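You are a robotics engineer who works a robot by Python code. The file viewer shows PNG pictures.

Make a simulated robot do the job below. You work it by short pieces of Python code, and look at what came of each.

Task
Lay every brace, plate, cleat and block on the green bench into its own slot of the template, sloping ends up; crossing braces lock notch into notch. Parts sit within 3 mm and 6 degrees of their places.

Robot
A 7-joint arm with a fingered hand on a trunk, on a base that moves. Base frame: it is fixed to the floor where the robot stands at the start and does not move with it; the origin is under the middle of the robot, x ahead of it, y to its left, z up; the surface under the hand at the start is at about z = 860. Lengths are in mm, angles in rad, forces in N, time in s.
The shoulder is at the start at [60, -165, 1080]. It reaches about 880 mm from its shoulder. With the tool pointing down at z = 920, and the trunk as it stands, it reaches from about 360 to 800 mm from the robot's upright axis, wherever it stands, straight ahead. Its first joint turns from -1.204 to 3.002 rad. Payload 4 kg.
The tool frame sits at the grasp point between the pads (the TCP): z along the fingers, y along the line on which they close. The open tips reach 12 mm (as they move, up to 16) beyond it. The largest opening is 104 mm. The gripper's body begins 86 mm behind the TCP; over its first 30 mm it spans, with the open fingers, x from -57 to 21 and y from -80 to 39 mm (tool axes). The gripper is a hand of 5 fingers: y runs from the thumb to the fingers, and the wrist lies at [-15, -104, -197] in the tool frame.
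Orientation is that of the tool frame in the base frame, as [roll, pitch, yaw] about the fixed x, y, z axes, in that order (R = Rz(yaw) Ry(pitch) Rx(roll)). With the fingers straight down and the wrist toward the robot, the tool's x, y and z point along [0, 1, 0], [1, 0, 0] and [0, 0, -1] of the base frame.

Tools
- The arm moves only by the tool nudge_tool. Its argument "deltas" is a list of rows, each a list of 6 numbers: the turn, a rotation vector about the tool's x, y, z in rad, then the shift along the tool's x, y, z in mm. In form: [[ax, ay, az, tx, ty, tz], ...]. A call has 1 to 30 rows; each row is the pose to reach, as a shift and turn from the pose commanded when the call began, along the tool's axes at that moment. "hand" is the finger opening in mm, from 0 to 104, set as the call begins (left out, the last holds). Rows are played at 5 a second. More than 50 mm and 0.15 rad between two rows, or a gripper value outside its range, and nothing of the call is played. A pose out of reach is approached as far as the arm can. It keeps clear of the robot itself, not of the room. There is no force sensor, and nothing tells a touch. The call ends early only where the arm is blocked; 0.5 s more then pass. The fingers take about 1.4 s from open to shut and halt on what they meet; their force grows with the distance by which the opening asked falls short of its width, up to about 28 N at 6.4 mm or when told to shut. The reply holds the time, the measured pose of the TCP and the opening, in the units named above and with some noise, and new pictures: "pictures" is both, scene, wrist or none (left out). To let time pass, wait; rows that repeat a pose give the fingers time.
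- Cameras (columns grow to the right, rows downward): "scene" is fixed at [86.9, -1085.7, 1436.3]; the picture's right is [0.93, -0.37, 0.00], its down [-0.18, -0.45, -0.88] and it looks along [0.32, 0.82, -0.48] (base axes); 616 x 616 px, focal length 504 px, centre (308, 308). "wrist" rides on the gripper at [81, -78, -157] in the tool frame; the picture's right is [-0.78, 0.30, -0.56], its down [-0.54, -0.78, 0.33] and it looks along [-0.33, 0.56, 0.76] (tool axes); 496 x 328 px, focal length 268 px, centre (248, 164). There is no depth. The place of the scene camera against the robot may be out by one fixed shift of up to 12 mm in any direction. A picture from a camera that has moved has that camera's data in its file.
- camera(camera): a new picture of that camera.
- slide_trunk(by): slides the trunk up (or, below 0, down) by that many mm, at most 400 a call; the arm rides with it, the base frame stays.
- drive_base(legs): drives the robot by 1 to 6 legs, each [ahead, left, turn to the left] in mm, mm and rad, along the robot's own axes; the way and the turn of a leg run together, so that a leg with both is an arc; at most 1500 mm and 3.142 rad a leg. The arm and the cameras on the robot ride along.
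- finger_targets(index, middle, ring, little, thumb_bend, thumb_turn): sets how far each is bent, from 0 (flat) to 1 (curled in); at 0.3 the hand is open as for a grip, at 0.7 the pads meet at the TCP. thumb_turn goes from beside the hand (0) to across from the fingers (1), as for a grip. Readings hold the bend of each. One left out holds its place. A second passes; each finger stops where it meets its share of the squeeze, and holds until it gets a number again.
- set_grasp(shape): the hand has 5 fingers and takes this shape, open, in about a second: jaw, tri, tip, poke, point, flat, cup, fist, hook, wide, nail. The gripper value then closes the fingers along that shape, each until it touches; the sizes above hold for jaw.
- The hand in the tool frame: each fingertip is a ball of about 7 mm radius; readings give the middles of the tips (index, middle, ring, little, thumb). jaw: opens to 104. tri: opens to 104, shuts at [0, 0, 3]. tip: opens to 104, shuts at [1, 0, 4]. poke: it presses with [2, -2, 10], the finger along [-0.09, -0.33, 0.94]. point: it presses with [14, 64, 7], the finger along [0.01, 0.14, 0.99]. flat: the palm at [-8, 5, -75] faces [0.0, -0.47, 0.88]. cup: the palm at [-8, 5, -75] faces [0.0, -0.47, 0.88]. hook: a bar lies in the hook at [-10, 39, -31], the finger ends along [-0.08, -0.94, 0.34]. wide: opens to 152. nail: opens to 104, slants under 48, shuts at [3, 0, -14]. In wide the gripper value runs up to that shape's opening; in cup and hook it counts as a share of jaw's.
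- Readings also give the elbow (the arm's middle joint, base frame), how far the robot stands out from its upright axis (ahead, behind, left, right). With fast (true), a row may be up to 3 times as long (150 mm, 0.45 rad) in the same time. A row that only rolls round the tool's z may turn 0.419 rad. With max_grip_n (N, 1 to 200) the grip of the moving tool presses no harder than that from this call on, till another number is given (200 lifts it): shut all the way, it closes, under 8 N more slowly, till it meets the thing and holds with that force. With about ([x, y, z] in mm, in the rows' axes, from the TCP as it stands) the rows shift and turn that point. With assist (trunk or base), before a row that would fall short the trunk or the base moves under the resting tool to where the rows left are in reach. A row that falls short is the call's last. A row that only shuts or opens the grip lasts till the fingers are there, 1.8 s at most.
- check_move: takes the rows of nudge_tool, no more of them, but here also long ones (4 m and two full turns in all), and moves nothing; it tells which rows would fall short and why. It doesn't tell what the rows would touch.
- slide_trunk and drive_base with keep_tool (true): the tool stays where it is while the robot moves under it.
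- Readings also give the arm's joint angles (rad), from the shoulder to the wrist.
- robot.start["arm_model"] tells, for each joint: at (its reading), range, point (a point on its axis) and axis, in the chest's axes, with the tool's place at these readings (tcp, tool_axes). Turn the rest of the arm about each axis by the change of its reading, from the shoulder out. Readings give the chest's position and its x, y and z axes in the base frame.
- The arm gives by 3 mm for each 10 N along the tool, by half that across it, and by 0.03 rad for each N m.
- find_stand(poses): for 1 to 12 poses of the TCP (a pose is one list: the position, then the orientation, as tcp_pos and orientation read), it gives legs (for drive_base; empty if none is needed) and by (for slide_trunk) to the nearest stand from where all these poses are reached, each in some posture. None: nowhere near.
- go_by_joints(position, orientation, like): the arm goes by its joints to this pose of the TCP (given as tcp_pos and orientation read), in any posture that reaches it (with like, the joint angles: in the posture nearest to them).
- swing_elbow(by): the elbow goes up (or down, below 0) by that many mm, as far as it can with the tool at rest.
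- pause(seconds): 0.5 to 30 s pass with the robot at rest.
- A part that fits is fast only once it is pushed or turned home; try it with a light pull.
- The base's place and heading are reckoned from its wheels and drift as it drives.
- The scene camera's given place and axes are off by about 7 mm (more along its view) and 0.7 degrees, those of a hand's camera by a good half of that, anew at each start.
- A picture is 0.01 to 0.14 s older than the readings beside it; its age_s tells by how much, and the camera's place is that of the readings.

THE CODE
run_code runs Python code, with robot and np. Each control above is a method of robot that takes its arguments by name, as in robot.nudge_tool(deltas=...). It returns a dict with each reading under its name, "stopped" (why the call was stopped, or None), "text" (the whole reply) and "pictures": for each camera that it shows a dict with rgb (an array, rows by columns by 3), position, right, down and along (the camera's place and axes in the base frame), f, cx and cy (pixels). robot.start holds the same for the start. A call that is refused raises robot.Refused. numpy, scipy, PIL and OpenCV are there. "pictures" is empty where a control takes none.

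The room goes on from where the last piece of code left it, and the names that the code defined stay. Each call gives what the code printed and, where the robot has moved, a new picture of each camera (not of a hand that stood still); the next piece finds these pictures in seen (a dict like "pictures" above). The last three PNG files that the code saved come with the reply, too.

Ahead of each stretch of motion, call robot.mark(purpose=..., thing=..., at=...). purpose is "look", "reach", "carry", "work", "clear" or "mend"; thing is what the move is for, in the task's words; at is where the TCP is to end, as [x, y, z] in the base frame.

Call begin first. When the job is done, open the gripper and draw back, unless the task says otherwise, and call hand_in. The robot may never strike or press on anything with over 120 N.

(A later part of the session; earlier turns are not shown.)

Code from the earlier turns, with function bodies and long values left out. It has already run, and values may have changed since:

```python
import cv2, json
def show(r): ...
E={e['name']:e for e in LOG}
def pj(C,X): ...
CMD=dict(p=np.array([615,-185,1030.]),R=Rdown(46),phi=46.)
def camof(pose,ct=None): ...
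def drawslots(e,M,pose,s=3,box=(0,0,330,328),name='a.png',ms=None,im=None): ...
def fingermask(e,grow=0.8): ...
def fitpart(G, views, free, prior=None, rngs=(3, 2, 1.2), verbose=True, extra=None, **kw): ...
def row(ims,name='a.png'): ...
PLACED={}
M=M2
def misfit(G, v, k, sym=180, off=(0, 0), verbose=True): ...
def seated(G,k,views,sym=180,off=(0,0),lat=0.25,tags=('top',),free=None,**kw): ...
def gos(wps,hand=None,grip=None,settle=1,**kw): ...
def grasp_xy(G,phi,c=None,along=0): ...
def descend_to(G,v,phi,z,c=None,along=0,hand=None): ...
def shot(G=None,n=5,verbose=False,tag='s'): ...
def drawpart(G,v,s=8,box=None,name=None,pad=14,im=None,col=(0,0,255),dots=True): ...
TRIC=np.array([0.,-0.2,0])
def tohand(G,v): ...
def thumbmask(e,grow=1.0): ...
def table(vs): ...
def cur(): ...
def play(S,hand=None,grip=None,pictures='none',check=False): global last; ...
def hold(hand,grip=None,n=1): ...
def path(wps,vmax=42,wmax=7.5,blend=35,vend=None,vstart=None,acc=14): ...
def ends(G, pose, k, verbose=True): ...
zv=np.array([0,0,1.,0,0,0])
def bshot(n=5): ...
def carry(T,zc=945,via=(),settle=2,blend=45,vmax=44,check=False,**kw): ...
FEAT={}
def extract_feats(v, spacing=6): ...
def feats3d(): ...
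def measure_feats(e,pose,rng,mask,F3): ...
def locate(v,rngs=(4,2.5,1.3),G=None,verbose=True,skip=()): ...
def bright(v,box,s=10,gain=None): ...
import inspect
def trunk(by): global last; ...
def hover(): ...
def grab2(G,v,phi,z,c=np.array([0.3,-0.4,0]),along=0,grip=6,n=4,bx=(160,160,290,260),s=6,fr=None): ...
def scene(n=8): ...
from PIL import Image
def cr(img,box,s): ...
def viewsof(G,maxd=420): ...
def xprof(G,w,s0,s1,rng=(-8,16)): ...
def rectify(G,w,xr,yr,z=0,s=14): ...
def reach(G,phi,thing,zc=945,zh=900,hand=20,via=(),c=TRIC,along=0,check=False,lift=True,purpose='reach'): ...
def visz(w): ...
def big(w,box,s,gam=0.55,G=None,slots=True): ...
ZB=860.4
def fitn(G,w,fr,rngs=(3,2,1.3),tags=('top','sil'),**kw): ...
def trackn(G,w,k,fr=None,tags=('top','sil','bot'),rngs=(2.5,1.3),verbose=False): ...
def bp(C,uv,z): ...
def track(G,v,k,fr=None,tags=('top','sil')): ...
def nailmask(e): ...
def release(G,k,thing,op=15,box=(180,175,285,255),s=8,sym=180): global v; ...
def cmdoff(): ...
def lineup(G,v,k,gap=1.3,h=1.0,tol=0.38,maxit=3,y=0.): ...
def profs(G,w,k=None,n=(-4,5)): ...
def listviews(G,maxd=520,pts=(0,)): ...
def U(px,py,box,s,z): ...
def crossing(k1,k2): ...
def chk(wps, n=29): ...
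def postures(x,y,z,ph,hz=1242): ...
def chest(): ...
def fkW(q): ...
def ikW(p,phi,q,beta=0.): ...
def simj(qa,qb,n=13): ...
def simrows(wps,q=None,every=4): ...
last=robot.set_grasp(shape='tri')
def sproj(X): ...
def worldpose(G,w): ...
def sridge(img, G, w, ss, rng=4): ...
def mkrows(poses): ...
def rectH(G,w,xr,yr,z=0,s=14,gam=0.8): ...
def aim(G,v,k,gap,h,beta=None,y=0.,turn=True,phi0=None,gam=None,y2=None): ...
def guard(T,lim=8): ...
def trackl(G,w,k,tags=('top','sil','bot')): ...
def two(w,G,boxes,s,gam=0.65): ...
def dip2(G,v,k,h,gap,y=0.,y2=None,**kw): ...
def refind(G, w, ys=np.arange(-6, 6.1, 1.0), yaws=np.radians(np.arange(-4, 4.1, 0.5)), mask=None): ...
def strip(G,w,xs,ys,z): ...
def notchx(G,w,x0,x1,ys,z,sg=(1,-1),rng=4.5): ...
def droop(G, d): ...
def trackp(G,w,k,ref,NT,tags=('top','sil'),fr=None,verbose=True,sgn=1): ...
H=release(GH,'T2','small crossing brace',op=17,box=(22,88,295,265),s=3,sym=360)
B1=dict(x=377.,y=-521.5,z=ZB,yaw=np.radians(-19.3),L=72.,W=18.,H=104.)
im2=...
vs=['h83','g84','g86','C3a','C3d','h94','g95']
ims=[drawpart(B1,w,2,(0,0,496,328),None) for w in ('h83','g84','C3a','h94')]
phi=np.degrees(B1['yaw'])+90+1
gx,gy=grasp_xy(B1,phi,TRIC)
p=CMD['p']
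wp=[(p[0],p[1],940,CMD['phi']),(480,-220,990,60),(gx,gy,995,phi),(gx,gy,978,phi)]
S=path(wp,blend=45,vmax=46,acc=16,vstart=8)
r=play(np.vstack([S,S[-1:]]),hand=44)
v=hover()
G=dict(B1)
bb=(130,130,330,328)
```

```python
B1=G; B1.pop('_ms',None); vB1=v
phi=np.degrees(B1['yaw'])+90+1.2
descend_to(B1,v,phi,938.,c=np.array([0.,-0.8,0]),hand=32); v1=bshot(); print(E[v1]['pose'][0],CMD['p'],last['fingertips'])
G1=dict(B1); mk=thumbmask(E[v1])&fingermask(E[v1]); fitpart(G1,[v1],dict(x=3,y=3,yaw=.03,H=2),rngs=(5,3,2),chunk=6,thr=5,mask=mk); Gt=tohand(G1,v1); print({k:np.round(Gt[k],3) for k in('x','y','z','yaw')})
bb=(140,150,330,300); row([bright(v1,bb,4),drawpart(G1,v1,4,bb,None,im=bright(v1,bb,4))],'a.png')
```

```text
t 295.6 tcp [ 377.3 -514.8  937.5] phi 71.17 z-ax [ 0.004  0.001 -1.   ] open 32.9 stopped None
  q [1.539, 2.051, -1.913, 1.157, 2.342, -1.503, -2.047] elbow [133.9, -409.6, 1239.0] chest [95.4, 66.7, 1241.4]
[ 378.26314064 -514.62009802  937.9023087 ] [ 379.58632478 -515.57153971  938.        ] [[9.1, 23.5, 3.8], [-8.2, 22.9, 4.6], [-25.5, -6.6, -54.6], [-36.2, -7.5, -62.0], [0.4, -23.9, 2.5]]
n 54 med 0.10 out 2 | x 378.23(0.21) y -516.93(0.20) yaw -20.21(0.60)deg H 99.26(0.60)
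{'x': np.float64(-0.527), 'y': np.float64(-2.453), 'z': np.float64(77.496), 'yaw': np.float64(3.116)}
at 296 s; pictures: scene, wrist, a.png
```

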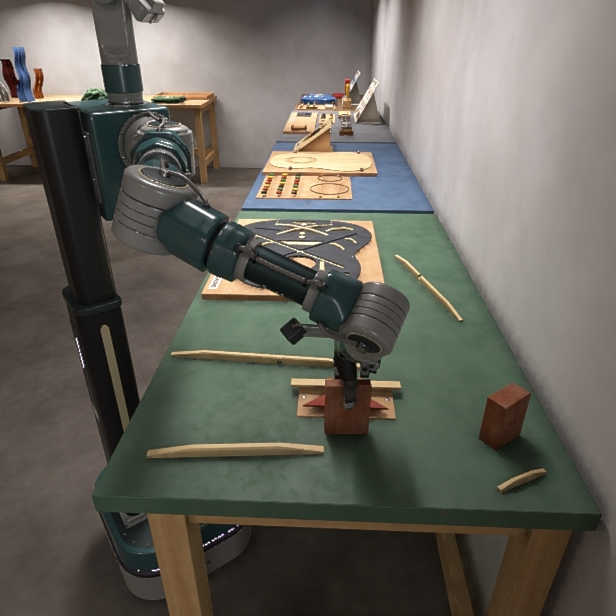

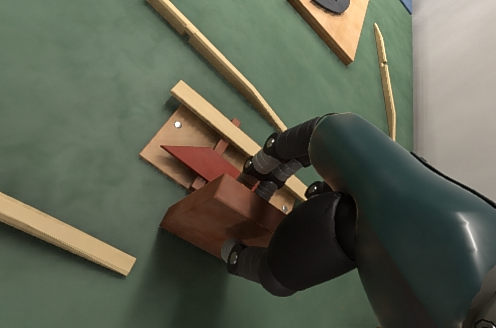

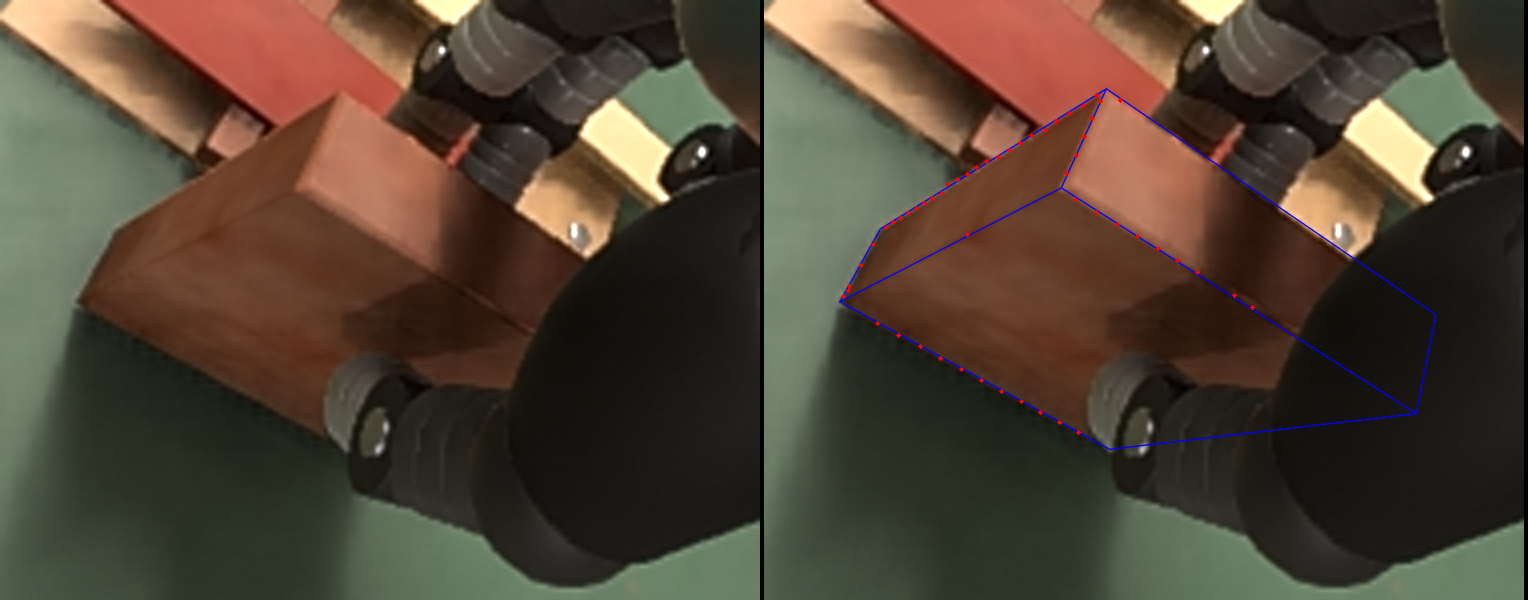

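```python
T=cur(); T[:3]+=CMD['R'][:,1]*-1.4
r=play([T,T],hand=24); r=hold(0,10,n=3); v2=bshot(); print(E[v2]['pose'][0])
def fitblock(G,w,fr=None,rngs=(4,2.5,1.5),verbose=True,tags=('top','bot','ver'),**kw):
    mk=thumbmask(E[w])&fingermask(E[w]); return fitpart(G,[w],fr or dict(x=2,y=2,yaw=.03,pit=.03,rol=.04),rngs=rngs,chunk=5,thr=4,mask=mk,verbose=verbose,tags=tags,**kw)
GH=tohand(G1,v2); GH['z']=77.6; fitblock(GH,v2)
robot.mark(purpose='carry',thing='tail block',at=[661.,409.,962.])
T=cur(); play([T+4*zv,T+10*zv,T+15*zv,T+15*zv]); v3=bshot(); print(last['fingertips'],last['opening'],E[v3]['pose'][0]-CMD['p'])
G3=dict(GH); fitblock(G3,v3)
row([drawpart(GH,v2,4,bb,None,im=bright(v2,bb,4)),drawpart(G3,v3,4,bb,None,im=bright(v3,bb,4))],'a.png')
```

```text
t 298.1 open 14.2 tips [[8.6, 13.8, 5.0], [-9.1, 13.7, 3.7], [0.3, -14.3, 3.5]]
[ 378.47814179 -515.16720428  937.27991702]
n 76 med 0.08 out 2 | x -0.39(0.08) y -0.94(0.10) yaw 178.19(0.23)deg pit -0.16(0.07)deg rol -1.28(0.12)deg
[[7.4, 13.7, 4.4], [-9.1, 13.7, 3.7], [-24.9, -4.2, -65.6], [-36.9, -4.5, -71.1], [0.3, -14.3, 3.5]] 14.2 [-2.00724775 -0.1566721  -0.09645536]
n 70 med 0.08 out 4 | x -0.90(0.10) y -1.06(0.17) yaw 177.88(0.27)deg pit -0.53(0.07)deg rol -1.31(0.16)deg
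at 299 s; pictures: scene, wrist, a.png
```

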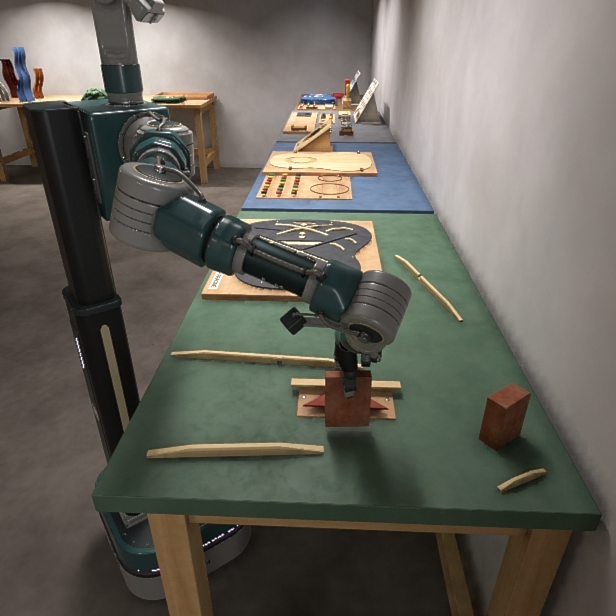

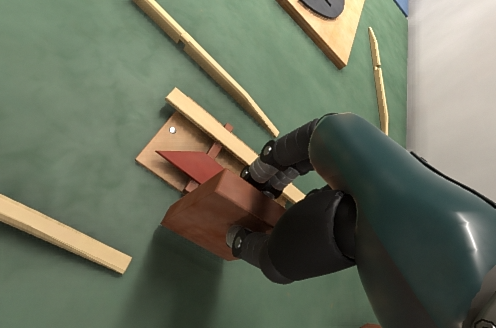

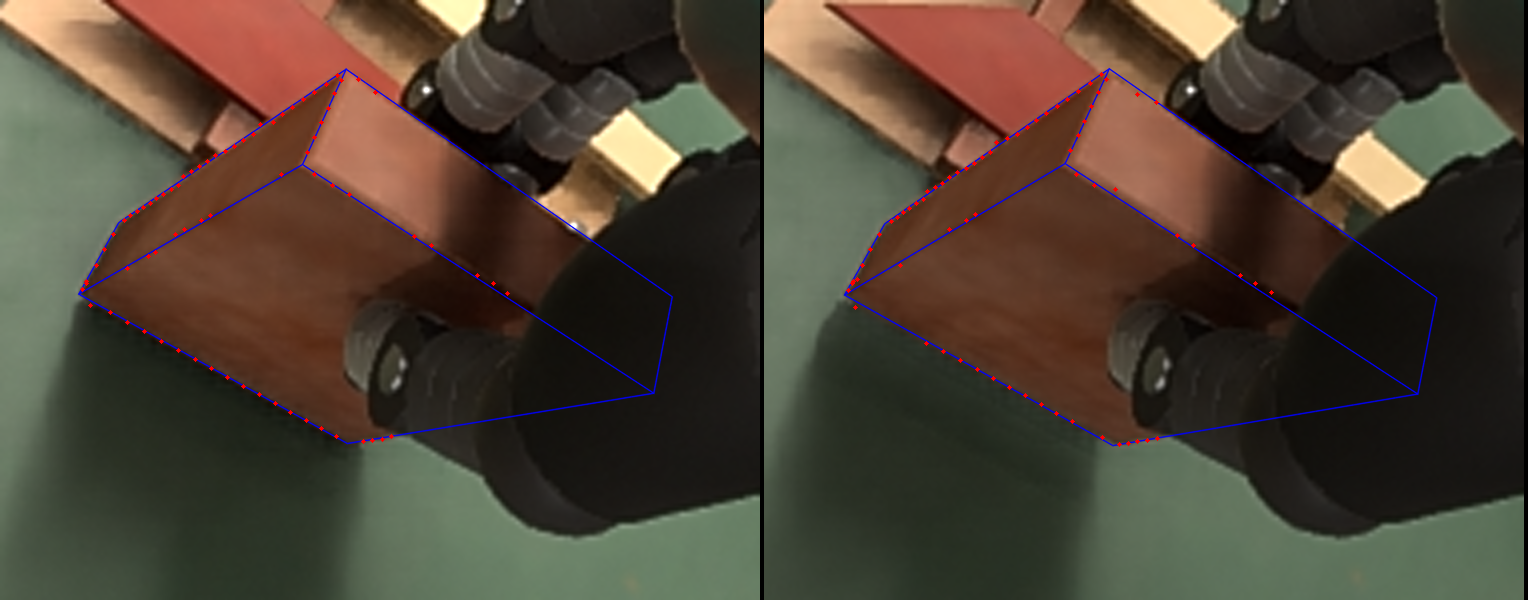

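```python
GH=G3; T=aim(GH,None,'TB',1.8,5.,3.,phi0=66); print(T); p=CMD['p']; D=T.copy(); D[2]=1005
wp=[(p[0],p[1],1012,CMD['phi']),(480,-220,1012,68),D,T]
assert chk(wp)
gos(wp,settle=2,blend=35,vstart=8,acc=9,vmax=42); v=shot(GH,verbose=True); fitblock(GH,v); o=ends(GH,E[v]['pose'],'TB')
bB=(145,195,250,275); a,b=big(v,bB,8,G=GH); Image.fromarray(np.hstack([a,b])).save('a.png'); print(last['fingertips'])
```

```text
[657.97413398 411.05084633 970.60205414  68.08925938   3.           0.        ]
every row is in reach 
t 307.0 tcp [656.7 408.8 971. ] phi 68.31 z-ax [ 0.049 -0.019 -0.999] open 13.7 stopped None
  q [1.368, 0.065, -1.47, 1.141, 1.199, -0.93, 0.157] elbow [516.0, 6.7, 1177.9] chest [98.9, 72.9, 1244.7]
s117 n 13 0 med 0.11 out 0 vs readings [-0.6  0.7  0.7] [ 0.3  0.2 -0.8] sd [0.15 0.18 0.64] | vs cmd [-1.66 -0.25  2.08]
n 95 med 0.03 out 3 | x -0.23(0.09) y -2.18(0.15) yaw 179.47(0.19)deg pit 0.38(0.06)deg rol -1.81(0.10)deg
TB lead gap -0.18 y -2.95 h 7.58 | tail gap 1.18 y -0.85 h 10.95 | turn 1.67 roll 1.6
[[7.4, 13.7, 4.4], [-9.1, 13.7, 3.7], [-24.9, -4.2, -65.6], [-36.9, -4.5, -71.1], [0.3, -14.3, 3.5]]
at 307 s; pictures: scene, wrist, a.png
```

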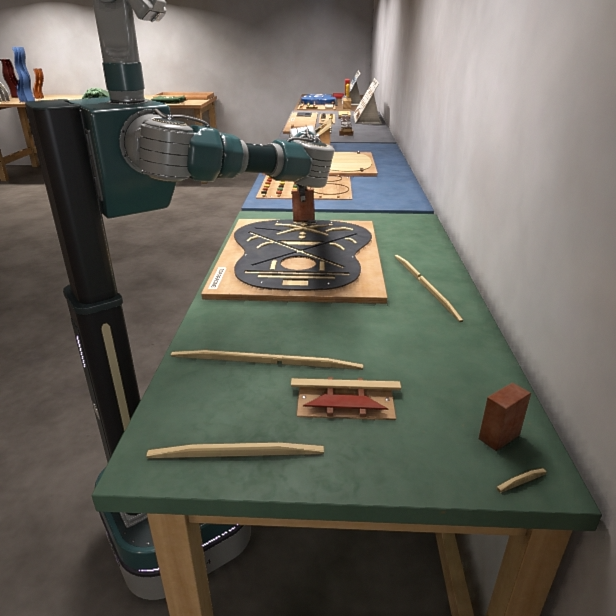

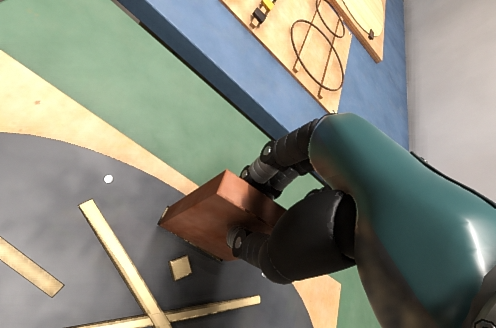

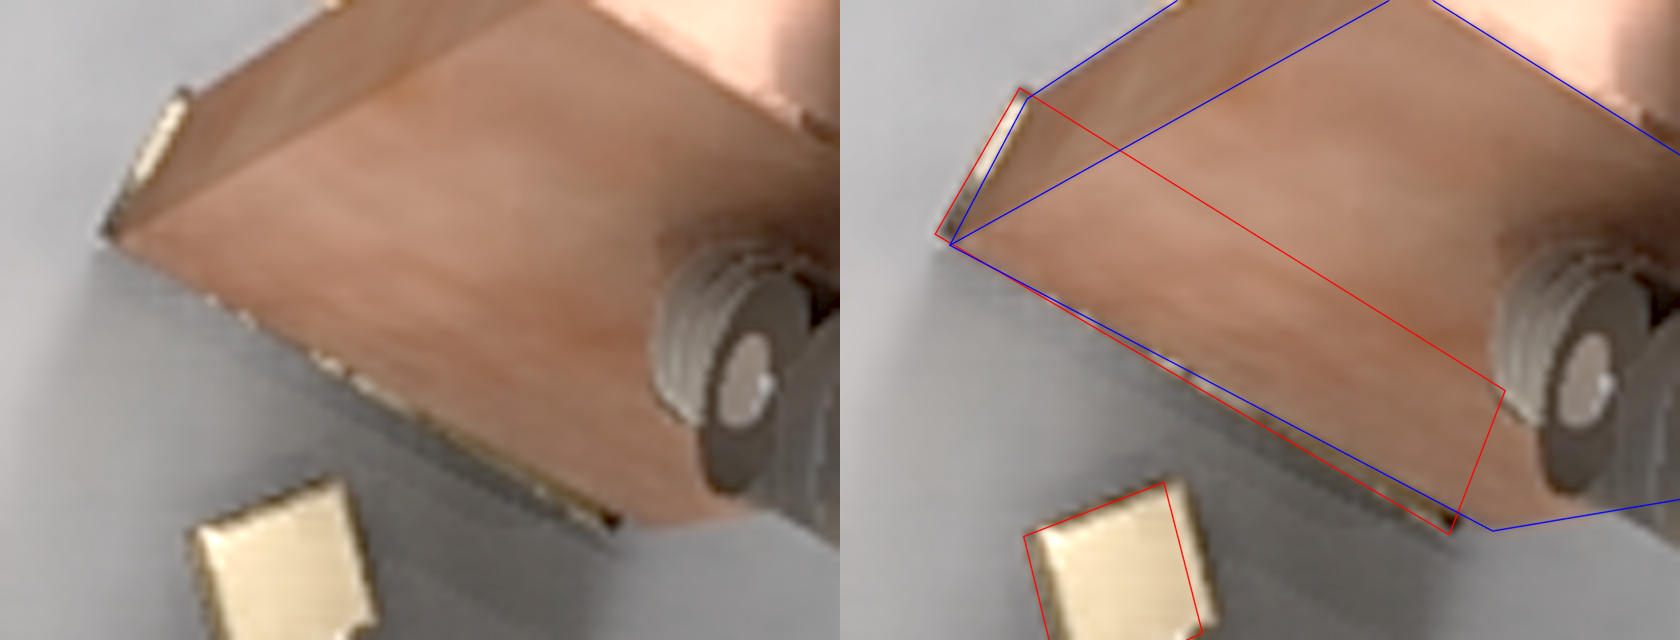

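```python
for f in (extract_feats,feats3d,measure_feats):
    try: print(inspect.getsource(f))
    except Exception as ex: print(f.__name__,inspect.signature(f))
print(type(FEAT),len(FEAT), FEAT[0] if isinstance(FEAT,list) else '')
print([ (k,np.round(E[k]['pose'][0])) for k in E if k[0]=='s' and 'pose' in E[k]][-22:])
```

```text
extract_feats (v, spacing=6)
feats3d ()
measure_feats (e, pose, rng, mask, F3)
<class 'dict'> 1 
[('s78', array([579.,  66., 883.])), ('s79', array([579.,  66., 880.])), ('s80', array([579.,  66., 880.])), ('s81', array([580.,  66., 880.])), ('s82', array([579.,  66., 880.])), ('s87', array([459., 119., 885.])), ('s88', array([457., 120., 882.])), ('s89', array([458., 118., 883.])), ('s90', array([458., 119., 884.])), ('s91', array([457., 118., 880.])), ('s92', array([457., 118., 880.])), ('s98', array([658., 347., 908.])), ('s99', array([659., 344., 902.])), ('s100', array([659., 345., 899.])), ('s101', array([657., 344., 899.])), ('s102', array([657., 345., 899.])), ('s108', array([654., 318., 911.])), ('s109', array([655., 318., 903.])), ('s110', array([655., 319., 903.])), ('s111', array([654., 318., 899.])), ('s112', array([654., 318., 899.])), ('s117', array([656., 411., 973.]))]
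at 307 s; pictures: none, as the robot has not moved
```

```python
for k,f in FEAT.items(): print(k,type(f),len(f), [np.shape(x) for x in f] if isinstance(f,(tuple,list)) and len(f)<6 else f[0])
F3=feats3d(); print(type(F3),[np.shape(x) for x in F3] if len(F3)<6 else (len(F3),F3[0]))
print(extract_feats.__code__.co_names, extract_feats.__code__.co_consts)
ims=[drawslots(E[w],M,E[w]['pose'],1,(0,0,496,328),name=None) for w in ('s63','s68','s98','s102','s112','s117')]
Image.fromarray(np.vstack([np.hstack(ims[:3]),np.hstack(ims[3:])])).save('a.png')
```

```text
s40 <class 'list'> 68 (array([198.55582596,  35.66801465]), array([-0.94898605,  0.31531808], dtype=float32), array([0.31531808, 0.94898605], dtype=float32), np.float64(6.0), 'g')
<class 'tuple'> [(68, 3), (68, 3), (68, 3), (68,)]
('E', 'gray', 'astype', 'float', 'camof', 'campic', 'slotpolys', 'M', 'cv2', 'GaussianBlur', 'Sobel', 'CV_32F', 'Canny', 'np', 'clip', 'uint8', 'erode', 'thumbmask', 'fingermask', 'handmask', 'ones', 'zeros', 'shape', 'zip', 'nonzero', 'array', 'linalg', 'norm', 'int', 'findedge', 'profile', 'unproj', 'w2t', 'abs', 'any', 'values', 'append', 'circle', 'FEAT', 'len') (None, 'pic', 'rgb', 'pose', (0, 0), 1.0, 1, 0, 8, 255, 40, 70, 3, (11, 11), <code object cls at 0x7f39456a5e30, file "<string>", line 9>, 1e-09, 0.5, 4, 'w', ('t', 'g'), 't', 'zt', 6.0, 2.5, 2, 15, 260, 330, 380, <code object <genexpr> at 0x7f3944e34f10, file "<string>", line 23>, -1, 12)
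at 307 s; pictures: a.png
```

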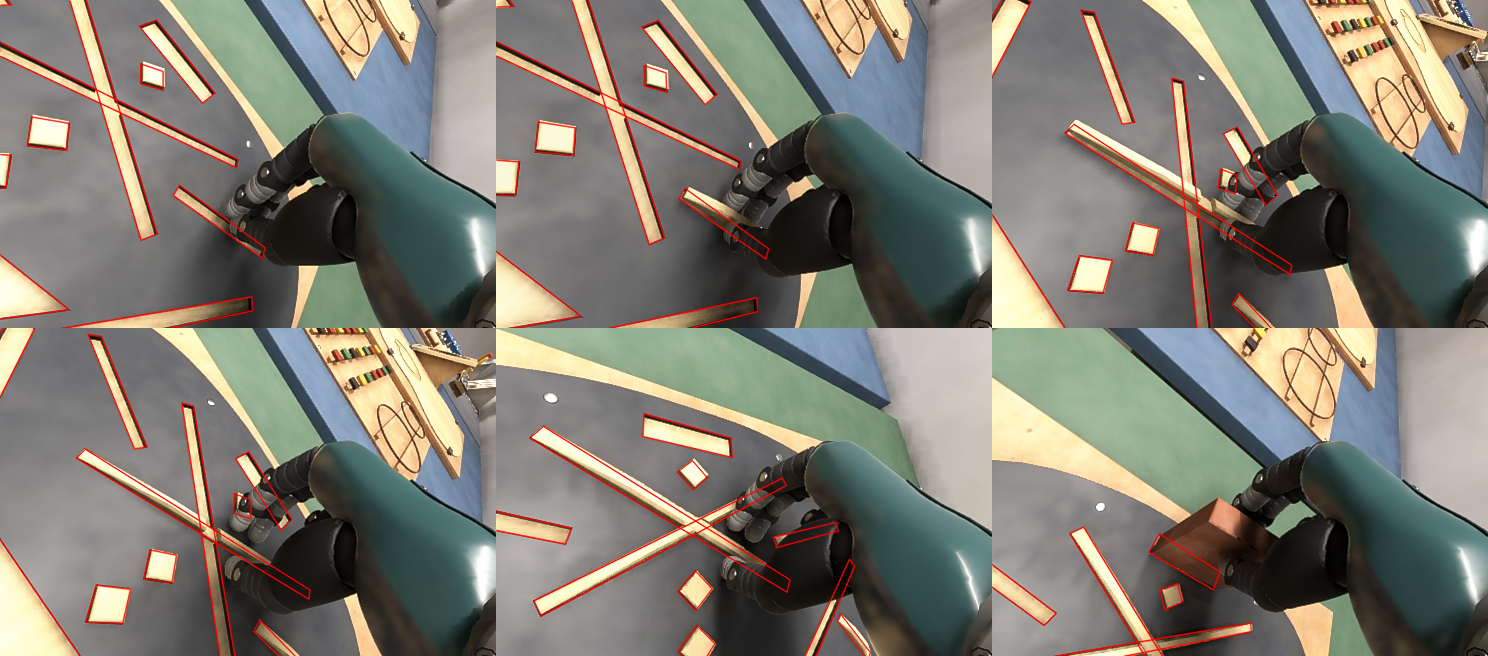

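```python
for w in ('s63','s98','s112'): extract_feats(w); print(w,len(FEAT[w]),{k:sum(1 for f in FEAT[w] if f[4]==k) for k in 'tg'})
locate(v,G=GH,verbose=True); e=E[v]
im=drawslots(e,M,e['pose'],3,(0,60,400,328),name=None); F3=feats3d(); C=camof(e['pose']); im=np.ascontiguousarray(im)
for X in F3[0]:
    uv=pj(C,X)
    if (X-C[0])@C[1][:,2]>0 and 0<uv[0]<400 and 60<uv[1]<328: cv2.circle(im,(int(uv[0]*3),int((uv[1]-60)*3)),2,(0,0,255),-1)
Image.fromarray(im).save('a.png'); o=ends(GH,e['pose'],'TB'); print(len(e['fm']), e['fm'][0] if len(e['fm']) else '')
```

```text
s63 39 {'t': 20, 'g': 19}
s98 28 {'t': 15, 'g': 13}
s112 60 {'t': 37, 'g': 23}
s117 n 13 44 med 0.10 out 13 vs readings [-0.6  0.9 -0.2] [-0.6  0.4 -0.4] sd [0.14 0.17 0.19] | vs cmd [-1.62 -0.12  1.12]
TB lead gap -0.17 y -2.90 h 6.62 | tail gap 1.17 y -0.77 h 9.99 | turn 1.70 roll 1.6
44 (array([654.25044588, 461.42920527, 879.94066388]), array([190.89907088, 180.81655509]), array([-0.60684029,  0.79482379]))
at 307 s; pictures: a.png
```

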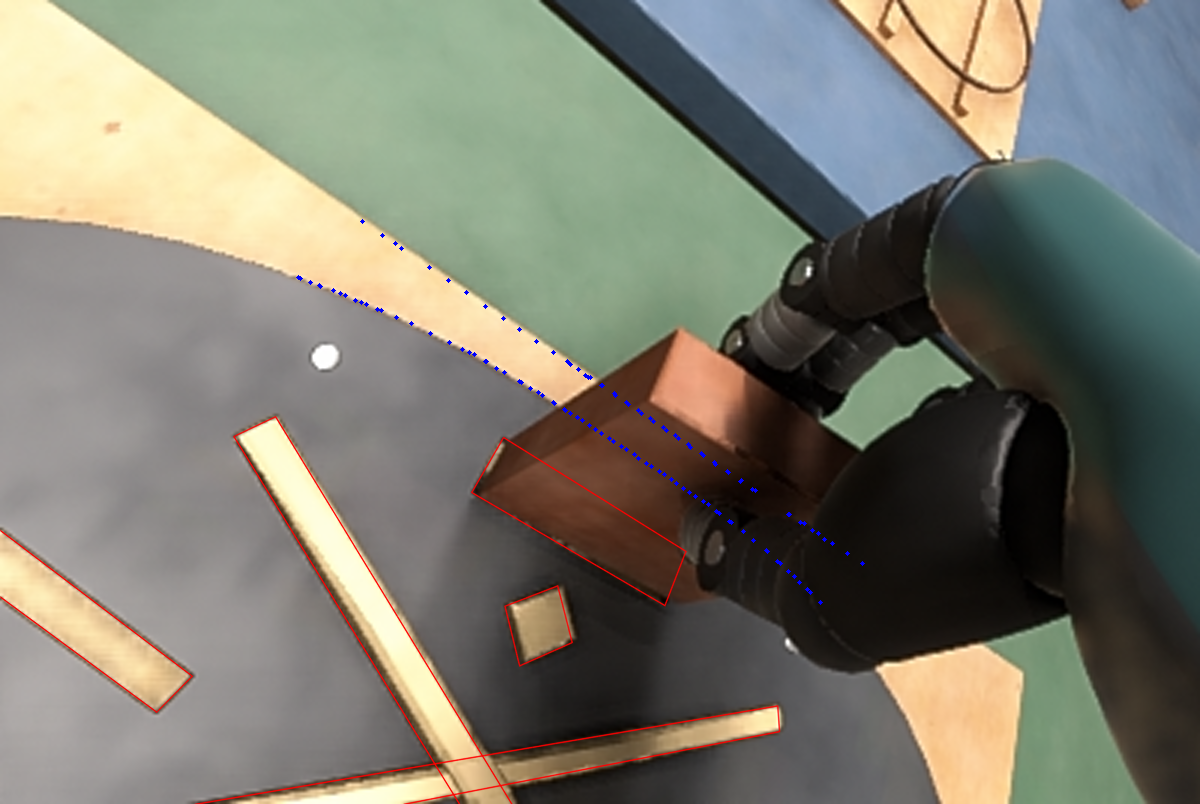

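```python
for w in ('s63','s98','s112'): FEAT[w]=[f for f in FEAT[w] if f[4]=='t']
locate(v,G=GH,verbose=True); o=ends(GH,E[v]['pose'],'TB')
T=guard(aim(GH,v,'TB',1.5,1.3,gam=-1.0)); print(np.round(T-cur(),2))
gos([T],settle=2,vend=3,acc=5,vstart=4); v0=v; v=shot(GH,verbose=True); table([v0,v])
def trackb(G,w,k,tags=('top','bot','ver')):
    fitblock(G,w,rngs=(2.5,1.5),tags=tags); return ends(G,E[w]['pose'],k)
o=trackb(GH,v,'TB'); a,b=big(v,bB,8,G=GH); Image.fromarray(np.hstack([a,b])).save('a.png')
```

```text
s117 n 13 28 med 0.05 out 0 vs readings [-0.6  0.7  0. ] [ 0.2 -0.1 -0.8] sd [0.14 0.17 0.19] | vs cmd [-1.61 -0.28  1.41]
TB lead gap -0.09 y -2.96 h 6.89 | tail gap 1.09 y -0.86 h 10.28 | turn 1.67 roll 1.6
[ 1.81 -0.06 -5.58 -1.68  0.   -1.  ]
t 308.0 tcp [657.1 411.4 965.7] phi 66.57 z-ax [ 0.051 -0.007 -0.999] open 13.7 stopped None
  q [1.354, 0.068, -1.477, 1.15, 1.164, -0.911, 0.204] elbow [520.0, 5.7, 1173.5] chest [98.9, 73.1, 1244.7]
s118 n 13 28 med 0.05 out 0 vs readings [-0.   0.2 -0. ] [ 0.1 -0.3 -0.6] sd [0.13 0.17 0.18] | vs cmd [-2.47  0.47  0.23]
 s117 t 307.0 off[-1.61 -0.28  1.41  1.21 -1.96  1.34] [1.368, 0.065, -1.47, 1.141, 1.199, -0.93, 0.157]
 s118 t 308.0 off[-2.47  0.47  0.23 -2.27  2.69  0.71] dcmd[  1.81  -0.06  -5.58 -28.34] dact[  0.96   0.69  -6.75 -28.98] [1.354, 0.068, -1.477, 1.15, 1.164, -0.911, 0.204]
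n 96 med 0.05 out 3 | x 0.25(0.07) y -3.13(0.09) yaw 179.37(0.21)deg pit 0.62(0.05)deg rol -2.29(0.07)deg
TB lead gap -0.28 y -0.93 h 0.33 | tail gap 1.23 y -1.08 h 3.20 | turn -0.12 roll 1.4
at 308 s; pictures: scene, wrist, a.png
```

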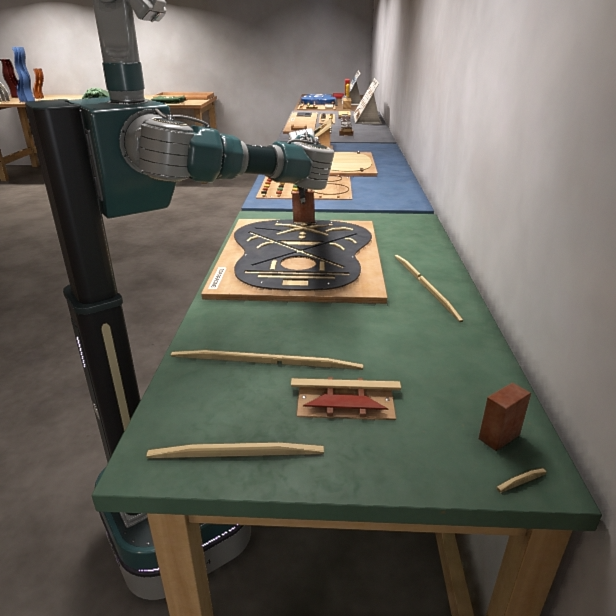

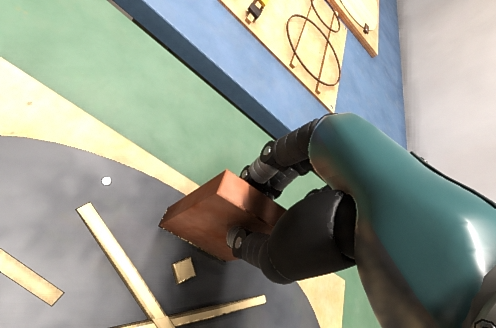

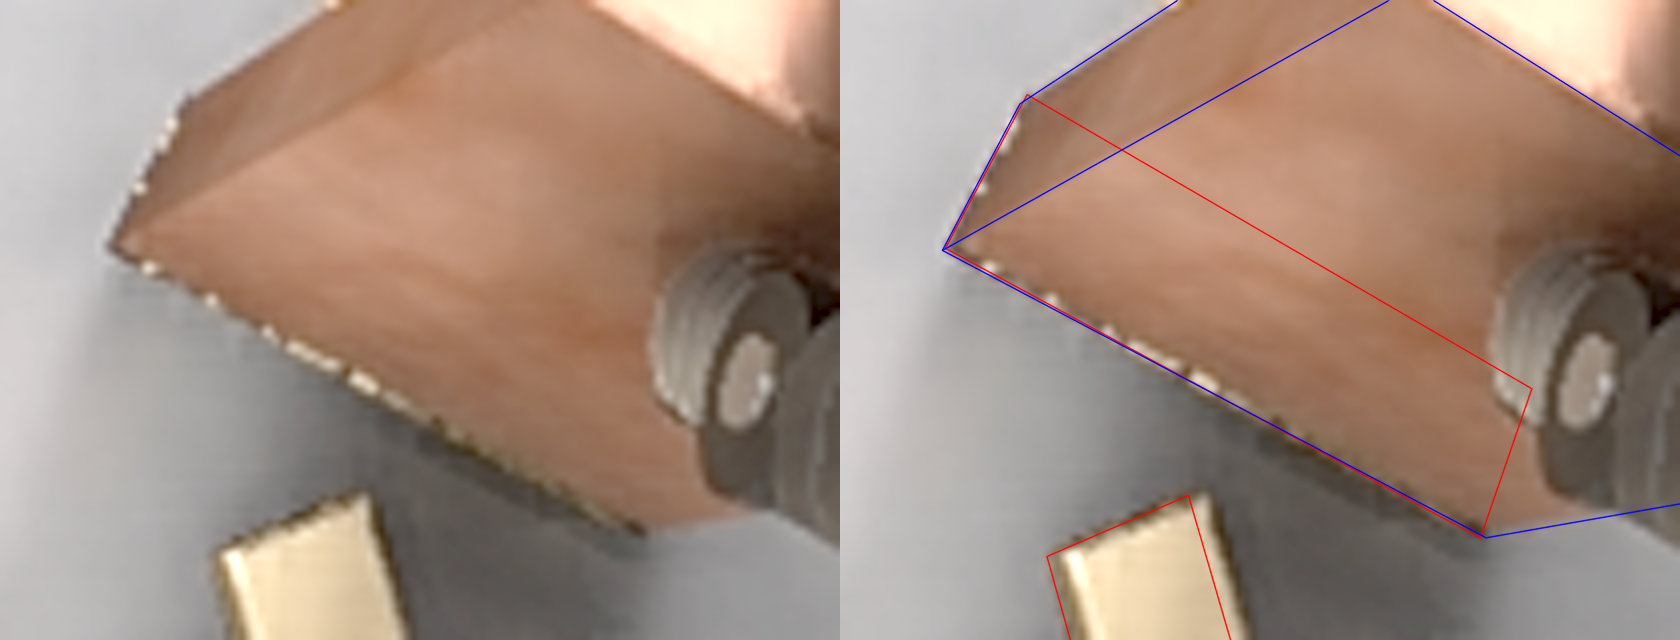

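```python
import inspect
print(cur(), CMD)
print({k:(np.round(x,3) if isinstance(x,(float,np.ndarray)) else x) for k,x in GH.items()})
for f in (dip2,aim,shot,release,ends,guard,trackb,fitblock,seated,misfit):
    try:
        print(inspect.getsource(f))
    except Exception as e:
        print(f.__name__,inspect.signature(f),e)
```

```text
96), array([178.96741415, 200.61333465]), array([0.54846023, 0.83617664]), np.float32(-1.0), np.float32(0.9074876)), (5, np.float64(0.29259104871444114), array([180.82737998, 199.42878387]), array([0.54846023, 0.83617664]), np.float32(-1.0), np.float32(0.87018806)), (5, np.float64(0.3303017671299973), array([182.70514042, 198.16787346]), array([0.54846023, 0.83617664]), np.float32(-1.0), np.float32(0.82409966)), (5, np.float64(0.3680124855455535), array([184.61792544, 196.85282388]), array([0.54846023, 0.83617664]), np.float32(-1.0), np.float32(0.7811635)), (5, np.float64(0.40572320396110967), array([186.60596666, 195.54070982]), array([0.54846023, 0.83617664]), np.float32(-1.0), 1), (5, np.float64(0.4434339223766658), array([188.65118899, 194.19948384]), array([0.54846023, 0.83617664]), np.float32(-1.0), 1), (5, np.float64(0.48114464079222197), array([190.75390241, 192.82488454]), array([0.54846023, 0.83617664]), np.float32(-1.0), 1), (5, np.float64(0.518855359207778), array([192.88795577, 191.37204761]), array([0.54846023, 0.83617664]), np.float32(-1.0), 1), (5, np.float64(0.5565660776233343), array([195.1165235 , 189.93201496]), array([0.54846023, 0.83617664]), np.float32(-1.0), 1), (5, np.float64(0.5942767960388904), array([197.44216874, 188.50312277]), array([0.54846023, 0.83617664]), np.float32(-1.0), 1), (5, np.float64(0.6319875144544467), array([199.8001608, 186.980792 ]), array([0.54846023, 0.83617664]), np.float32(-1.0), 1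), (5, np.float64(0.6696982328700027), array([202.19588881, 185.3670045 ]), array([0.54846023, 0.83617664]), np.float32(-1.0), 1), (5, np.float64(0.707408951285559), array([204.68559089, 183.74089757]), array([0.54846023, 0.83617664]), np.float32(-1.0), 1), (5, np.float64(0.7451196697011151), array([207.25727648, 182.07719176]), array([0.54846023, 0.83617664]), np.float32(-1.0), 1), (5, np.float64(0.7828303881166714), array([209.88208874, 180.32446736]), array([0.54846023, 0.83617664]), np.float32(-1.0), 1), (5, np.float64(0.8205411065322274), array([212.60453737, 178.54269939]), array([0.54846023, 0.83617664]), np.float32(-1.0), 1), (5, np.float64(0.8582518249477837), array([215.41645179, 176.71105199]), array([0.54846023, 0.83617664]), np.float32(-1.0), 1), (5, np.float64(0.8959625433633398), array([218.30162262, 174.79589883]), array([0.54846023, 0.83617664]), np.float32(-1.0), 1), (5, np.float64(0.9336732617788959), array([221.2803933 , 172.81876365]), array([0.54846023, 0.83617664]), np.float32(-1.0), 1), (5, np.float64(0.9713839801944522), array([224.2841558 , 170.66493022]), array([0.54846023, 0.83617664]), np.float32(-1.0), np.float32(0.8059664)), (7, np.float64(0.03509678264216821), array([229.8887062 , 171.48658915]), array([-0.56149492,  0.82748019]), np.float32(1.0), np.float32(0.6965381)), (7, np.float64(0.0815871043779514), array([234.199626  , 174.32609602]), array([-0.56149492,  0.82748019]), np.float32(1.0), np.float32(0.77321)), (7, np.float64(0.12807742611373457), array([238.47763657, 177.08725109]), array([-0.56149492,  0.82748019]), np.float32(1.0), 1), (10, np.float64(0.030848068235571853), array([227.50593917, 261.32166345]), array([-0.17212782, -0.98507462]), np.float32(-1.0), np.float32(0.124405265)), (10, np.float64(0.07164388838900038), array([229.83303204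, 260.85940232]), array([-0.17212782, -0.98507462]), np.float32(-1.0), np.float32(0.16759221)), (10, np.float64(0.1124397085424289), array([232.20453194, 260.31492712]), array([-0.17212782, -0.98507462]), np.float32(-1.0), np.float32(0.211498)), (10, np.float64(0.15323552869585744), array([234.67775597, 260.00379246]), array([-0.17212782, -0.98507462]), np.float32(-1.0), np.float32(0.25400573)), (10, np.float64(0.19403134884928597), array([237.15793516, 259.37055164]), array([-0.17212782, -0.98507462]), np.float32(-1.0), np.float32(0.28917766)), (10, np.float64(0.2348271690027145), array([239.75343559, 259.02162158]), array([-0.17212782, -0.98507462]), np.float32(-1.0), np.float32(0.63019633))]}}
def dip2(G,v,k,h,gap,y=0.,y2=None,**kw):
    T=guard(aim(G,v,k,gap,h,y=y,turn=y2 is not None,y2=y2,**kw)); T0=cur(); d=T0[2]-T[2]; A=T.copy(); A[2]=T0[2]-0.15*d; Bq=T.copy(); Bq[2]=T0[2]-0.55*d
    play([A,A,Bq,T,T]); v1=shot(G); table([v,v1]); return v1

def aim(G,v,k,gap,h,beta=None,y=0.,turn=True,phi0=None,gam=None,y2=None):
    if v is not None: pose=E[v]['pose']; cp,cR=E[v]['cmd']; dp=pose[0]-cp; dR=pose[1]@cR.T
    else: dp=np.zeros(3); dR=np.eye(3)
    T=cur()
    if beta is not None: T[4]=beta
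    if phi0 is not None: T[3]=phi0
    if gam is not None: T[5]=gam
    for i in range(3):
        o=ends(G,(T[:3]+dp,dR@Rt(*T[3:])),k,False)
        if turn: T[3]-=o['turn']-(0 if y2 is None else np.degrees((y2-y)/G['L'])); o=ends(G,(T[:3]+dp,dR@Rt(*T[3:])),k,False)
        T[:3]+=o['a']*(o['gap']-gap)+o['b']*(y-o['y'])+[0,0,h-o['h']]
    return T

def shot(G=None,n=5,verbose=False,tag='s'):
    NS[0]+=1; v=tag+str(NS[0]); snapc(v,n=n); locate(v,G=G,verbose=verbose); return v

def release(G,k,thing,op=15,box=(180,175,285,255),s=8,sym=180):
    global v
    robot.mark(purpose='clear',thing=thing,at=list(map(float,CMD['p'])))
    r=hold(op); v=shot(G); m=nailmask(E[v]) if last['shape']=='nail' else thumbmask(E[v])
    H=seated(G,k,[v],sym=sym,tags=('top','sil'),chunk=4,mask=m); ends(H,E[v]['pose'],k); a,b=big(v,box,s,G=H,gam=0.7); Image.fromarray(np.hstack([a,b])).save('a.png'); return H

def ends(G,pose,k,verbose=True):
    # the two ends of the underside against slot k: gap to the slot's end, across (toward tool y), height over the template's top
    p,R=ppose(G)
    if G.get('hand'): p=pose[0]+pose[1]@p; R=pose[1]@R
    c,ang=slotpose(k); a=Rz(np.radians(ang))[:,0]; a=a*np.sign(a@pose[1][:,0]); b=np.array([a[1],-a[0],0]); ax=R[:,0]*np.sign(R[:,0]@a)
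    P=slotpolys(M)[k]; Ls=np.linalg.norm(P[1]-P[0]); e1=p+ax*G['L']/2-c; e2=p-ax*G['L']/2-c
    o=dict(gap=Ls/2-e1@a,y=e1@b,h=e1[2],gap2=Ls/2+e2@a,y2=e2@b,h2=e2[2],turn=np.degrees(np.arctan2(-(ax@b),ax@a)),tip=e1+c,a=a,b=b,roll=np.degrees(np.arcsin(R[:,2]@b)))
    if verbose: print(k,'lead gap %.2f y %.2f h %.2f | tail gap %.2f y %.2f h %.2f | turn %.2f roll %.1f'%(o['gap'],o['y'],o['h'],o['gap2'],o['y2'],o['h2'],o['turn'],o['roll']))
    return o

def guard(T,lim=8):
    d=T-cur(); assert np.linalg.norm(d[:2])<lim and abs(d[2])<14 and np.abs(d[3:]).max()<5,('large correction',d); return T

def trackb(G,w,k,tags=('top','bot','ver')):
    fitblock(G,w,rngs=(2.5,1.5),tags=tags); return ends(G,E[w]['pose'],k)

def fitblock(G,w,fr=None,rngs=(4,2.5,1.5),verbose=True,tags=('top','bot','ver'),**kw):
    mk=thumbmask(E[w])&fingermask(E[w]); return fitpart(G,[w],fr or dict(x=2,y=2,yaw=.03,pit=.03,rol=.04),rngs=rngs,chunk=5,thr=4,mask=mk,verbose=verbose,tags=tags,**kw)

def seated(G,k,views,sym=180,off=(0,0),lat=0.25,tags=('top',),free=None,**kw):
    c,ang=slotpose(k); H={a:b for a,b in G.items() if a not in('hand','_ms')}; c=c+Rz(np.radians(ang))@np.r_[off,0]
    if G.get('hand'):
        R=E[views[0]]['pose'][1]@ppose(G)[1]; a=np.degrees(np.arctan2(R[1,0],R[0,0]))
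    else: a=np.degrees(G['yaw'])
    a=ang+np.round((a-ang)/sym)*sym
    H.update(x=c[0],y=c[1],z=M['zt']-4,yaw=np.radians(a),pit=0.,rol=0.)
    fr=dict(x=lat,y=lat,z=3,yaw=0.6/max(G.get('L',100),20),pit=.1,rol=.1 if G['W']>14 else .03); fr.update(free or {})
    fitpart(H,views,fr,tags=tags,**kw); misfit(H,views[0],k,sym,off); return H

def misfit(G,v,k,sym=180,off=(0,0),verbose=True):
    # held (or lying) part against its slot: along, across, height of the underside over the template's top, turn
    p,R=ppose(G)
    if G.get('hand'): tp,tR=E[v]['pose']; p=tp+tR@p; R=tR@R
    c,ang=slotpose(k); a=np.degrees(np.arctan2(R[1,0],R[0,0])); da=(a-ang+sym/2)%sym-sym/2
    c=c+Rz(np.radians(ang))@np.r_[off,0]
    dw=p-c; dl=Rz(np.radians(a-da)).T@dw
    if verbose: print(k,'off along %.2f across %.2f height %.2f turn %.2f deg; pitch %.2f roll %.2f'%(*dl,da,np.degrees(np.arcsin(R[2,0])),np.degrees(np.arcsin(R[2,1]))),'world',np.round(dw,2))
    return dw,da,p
at 308 s; pictures: none, as the robot has not moved
```

```python
print(cur(), CMD['p'])
print({k:(np.round(x,3) if isinstance(x,(float,np.floating)) else x) for k,x in GH.items() if k!='_ms'})
GH.update(x=-0.23,y=-2.18,yaw=np.radians(179.47),pit=np.radians(0.38),rol=np.radians(-1.81))
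ends(GH,E[v]['pose'],'TB')
a,b=big(v,bB,8,G=GH,gam=0.7); Image.fromarray(np.hstack([a,b])).save('a.png')
a,b=big(v,(0,0,496,328),2,G=GH,gam=0.8); Image.fromarray(np.vstack([a,b])).save('b.png')
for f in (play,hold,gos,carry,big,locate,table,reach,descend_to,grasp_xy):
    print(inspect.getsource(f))
```

```text
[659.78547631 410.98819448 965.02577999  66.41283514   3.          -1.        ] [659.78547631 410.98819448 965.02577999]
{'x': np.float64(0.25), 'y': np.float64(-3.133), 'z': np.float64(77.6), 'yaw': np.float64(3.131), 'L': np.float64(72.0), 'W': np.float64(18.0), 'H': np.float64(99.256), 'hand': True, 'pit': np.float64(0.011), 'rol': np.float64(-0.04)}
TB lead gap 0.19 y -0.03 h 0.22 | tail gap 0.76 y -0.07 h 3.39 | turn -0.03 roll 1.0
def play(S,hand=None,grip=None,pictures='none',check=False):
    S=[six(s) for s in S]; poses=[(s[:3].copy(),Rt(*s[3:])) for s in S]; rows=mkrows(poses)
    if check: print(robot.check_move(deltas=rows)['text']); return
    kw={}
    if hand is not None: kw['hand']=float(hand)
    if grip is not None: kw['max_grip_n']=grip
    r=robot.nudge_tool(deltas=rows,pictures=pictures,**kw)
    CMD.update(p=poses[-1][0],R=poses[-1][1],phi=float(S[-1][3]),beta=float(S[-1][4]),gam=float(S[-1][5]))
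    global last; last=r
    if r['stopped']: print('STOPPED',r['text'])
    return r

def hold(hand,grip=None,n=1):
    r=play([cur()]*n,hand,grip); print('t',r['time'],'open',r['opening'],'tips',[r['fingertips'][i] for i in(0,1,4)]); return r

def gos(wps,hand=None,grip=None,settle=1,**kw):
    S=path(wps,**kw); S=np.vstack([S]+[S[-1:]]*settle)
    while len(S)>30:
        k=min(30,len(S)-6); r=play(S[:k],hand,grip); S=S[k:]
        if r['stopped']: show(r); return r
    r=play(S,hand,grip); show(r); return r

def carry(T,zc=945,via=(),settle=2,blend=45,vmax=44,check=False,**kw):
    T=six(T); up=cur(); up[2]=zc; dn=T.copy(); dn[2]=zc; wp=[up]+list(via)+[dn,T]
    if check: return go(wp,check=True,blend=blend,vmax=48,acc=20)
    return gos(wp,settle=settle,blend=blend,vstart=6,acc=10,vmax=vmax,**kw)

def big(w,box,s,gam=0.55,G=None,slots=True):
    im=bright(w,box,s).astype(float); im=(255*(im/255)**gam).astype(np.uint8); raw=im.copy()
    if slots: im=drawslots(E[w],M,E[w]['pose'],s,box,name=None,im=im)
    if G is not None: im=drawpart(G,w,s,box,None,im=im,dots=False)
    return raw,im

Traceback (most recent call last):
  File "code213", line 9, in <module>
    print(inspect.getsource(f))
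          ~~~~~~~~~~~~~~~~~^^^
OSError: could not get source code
at 308 s; pictures: a.png, b.png
```

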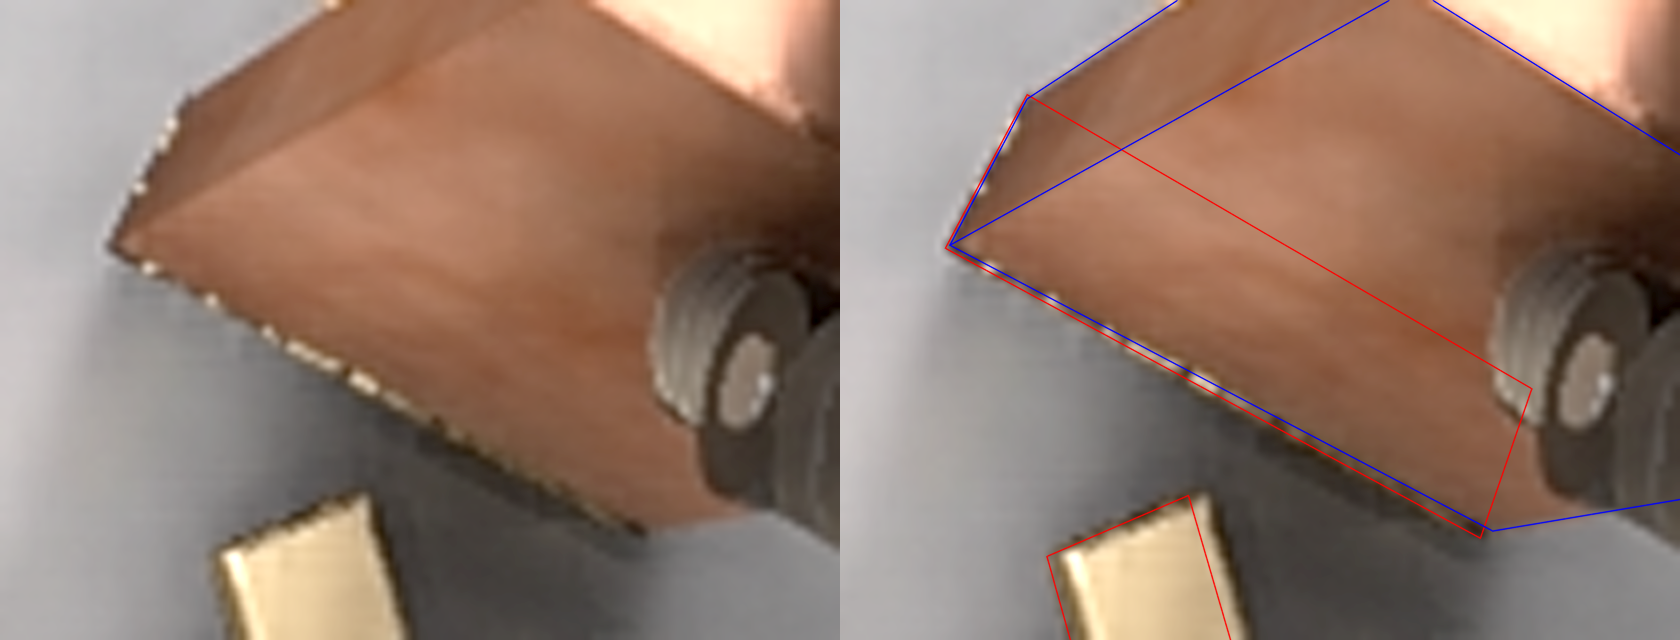

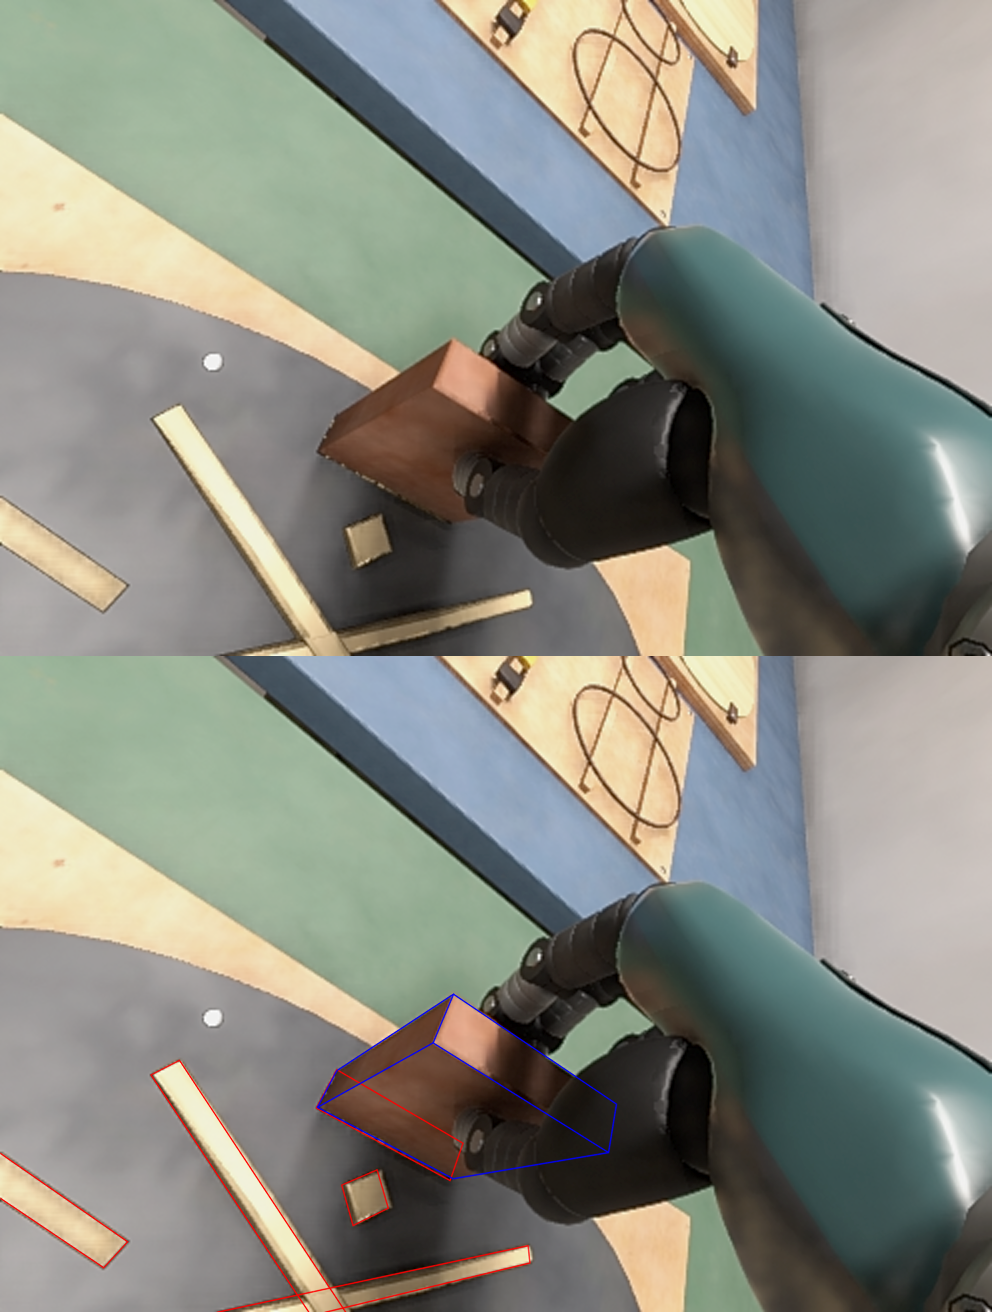

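```python
robot.mark(purpose='carry',thing='tail block',at=[659.8,411.0,960.0])
v=dip2(GH,v,'TB',-2.0,0.7,0.)
ends(GH,E[v]['pose'],'TB')
a,b=big(v,bB,8,G=GH,gam=0.7); Image.fromarray(np.hstack([a,b])).save('a.png')
```

```text
s118 t 308.0 off[-2.47  0.47  0.23 -2.27  2.69  0.71] [1.354, 0.068, -1.477, 1.15, 1.164, -0.911, 0.204]
 s119 t 309.1 off[-1.05  0.79  0.15 -2.30  3.17  0.48] dcmd[ 0.48 -0.18 -2.22  0.00] dact[ 1.89  0.14 -2.30 -0.23] [1.351, 0.065, -1.475, 1.138, 1.166, -0.908, 0.195]
TB lead gap 1.83 y 0.85 h -2.07 | tail gap -0.88 y 0.80 h 1.07 | turn -0.04 roll 1.0
at 309 s; pictures: scene, wrist, a.png
```

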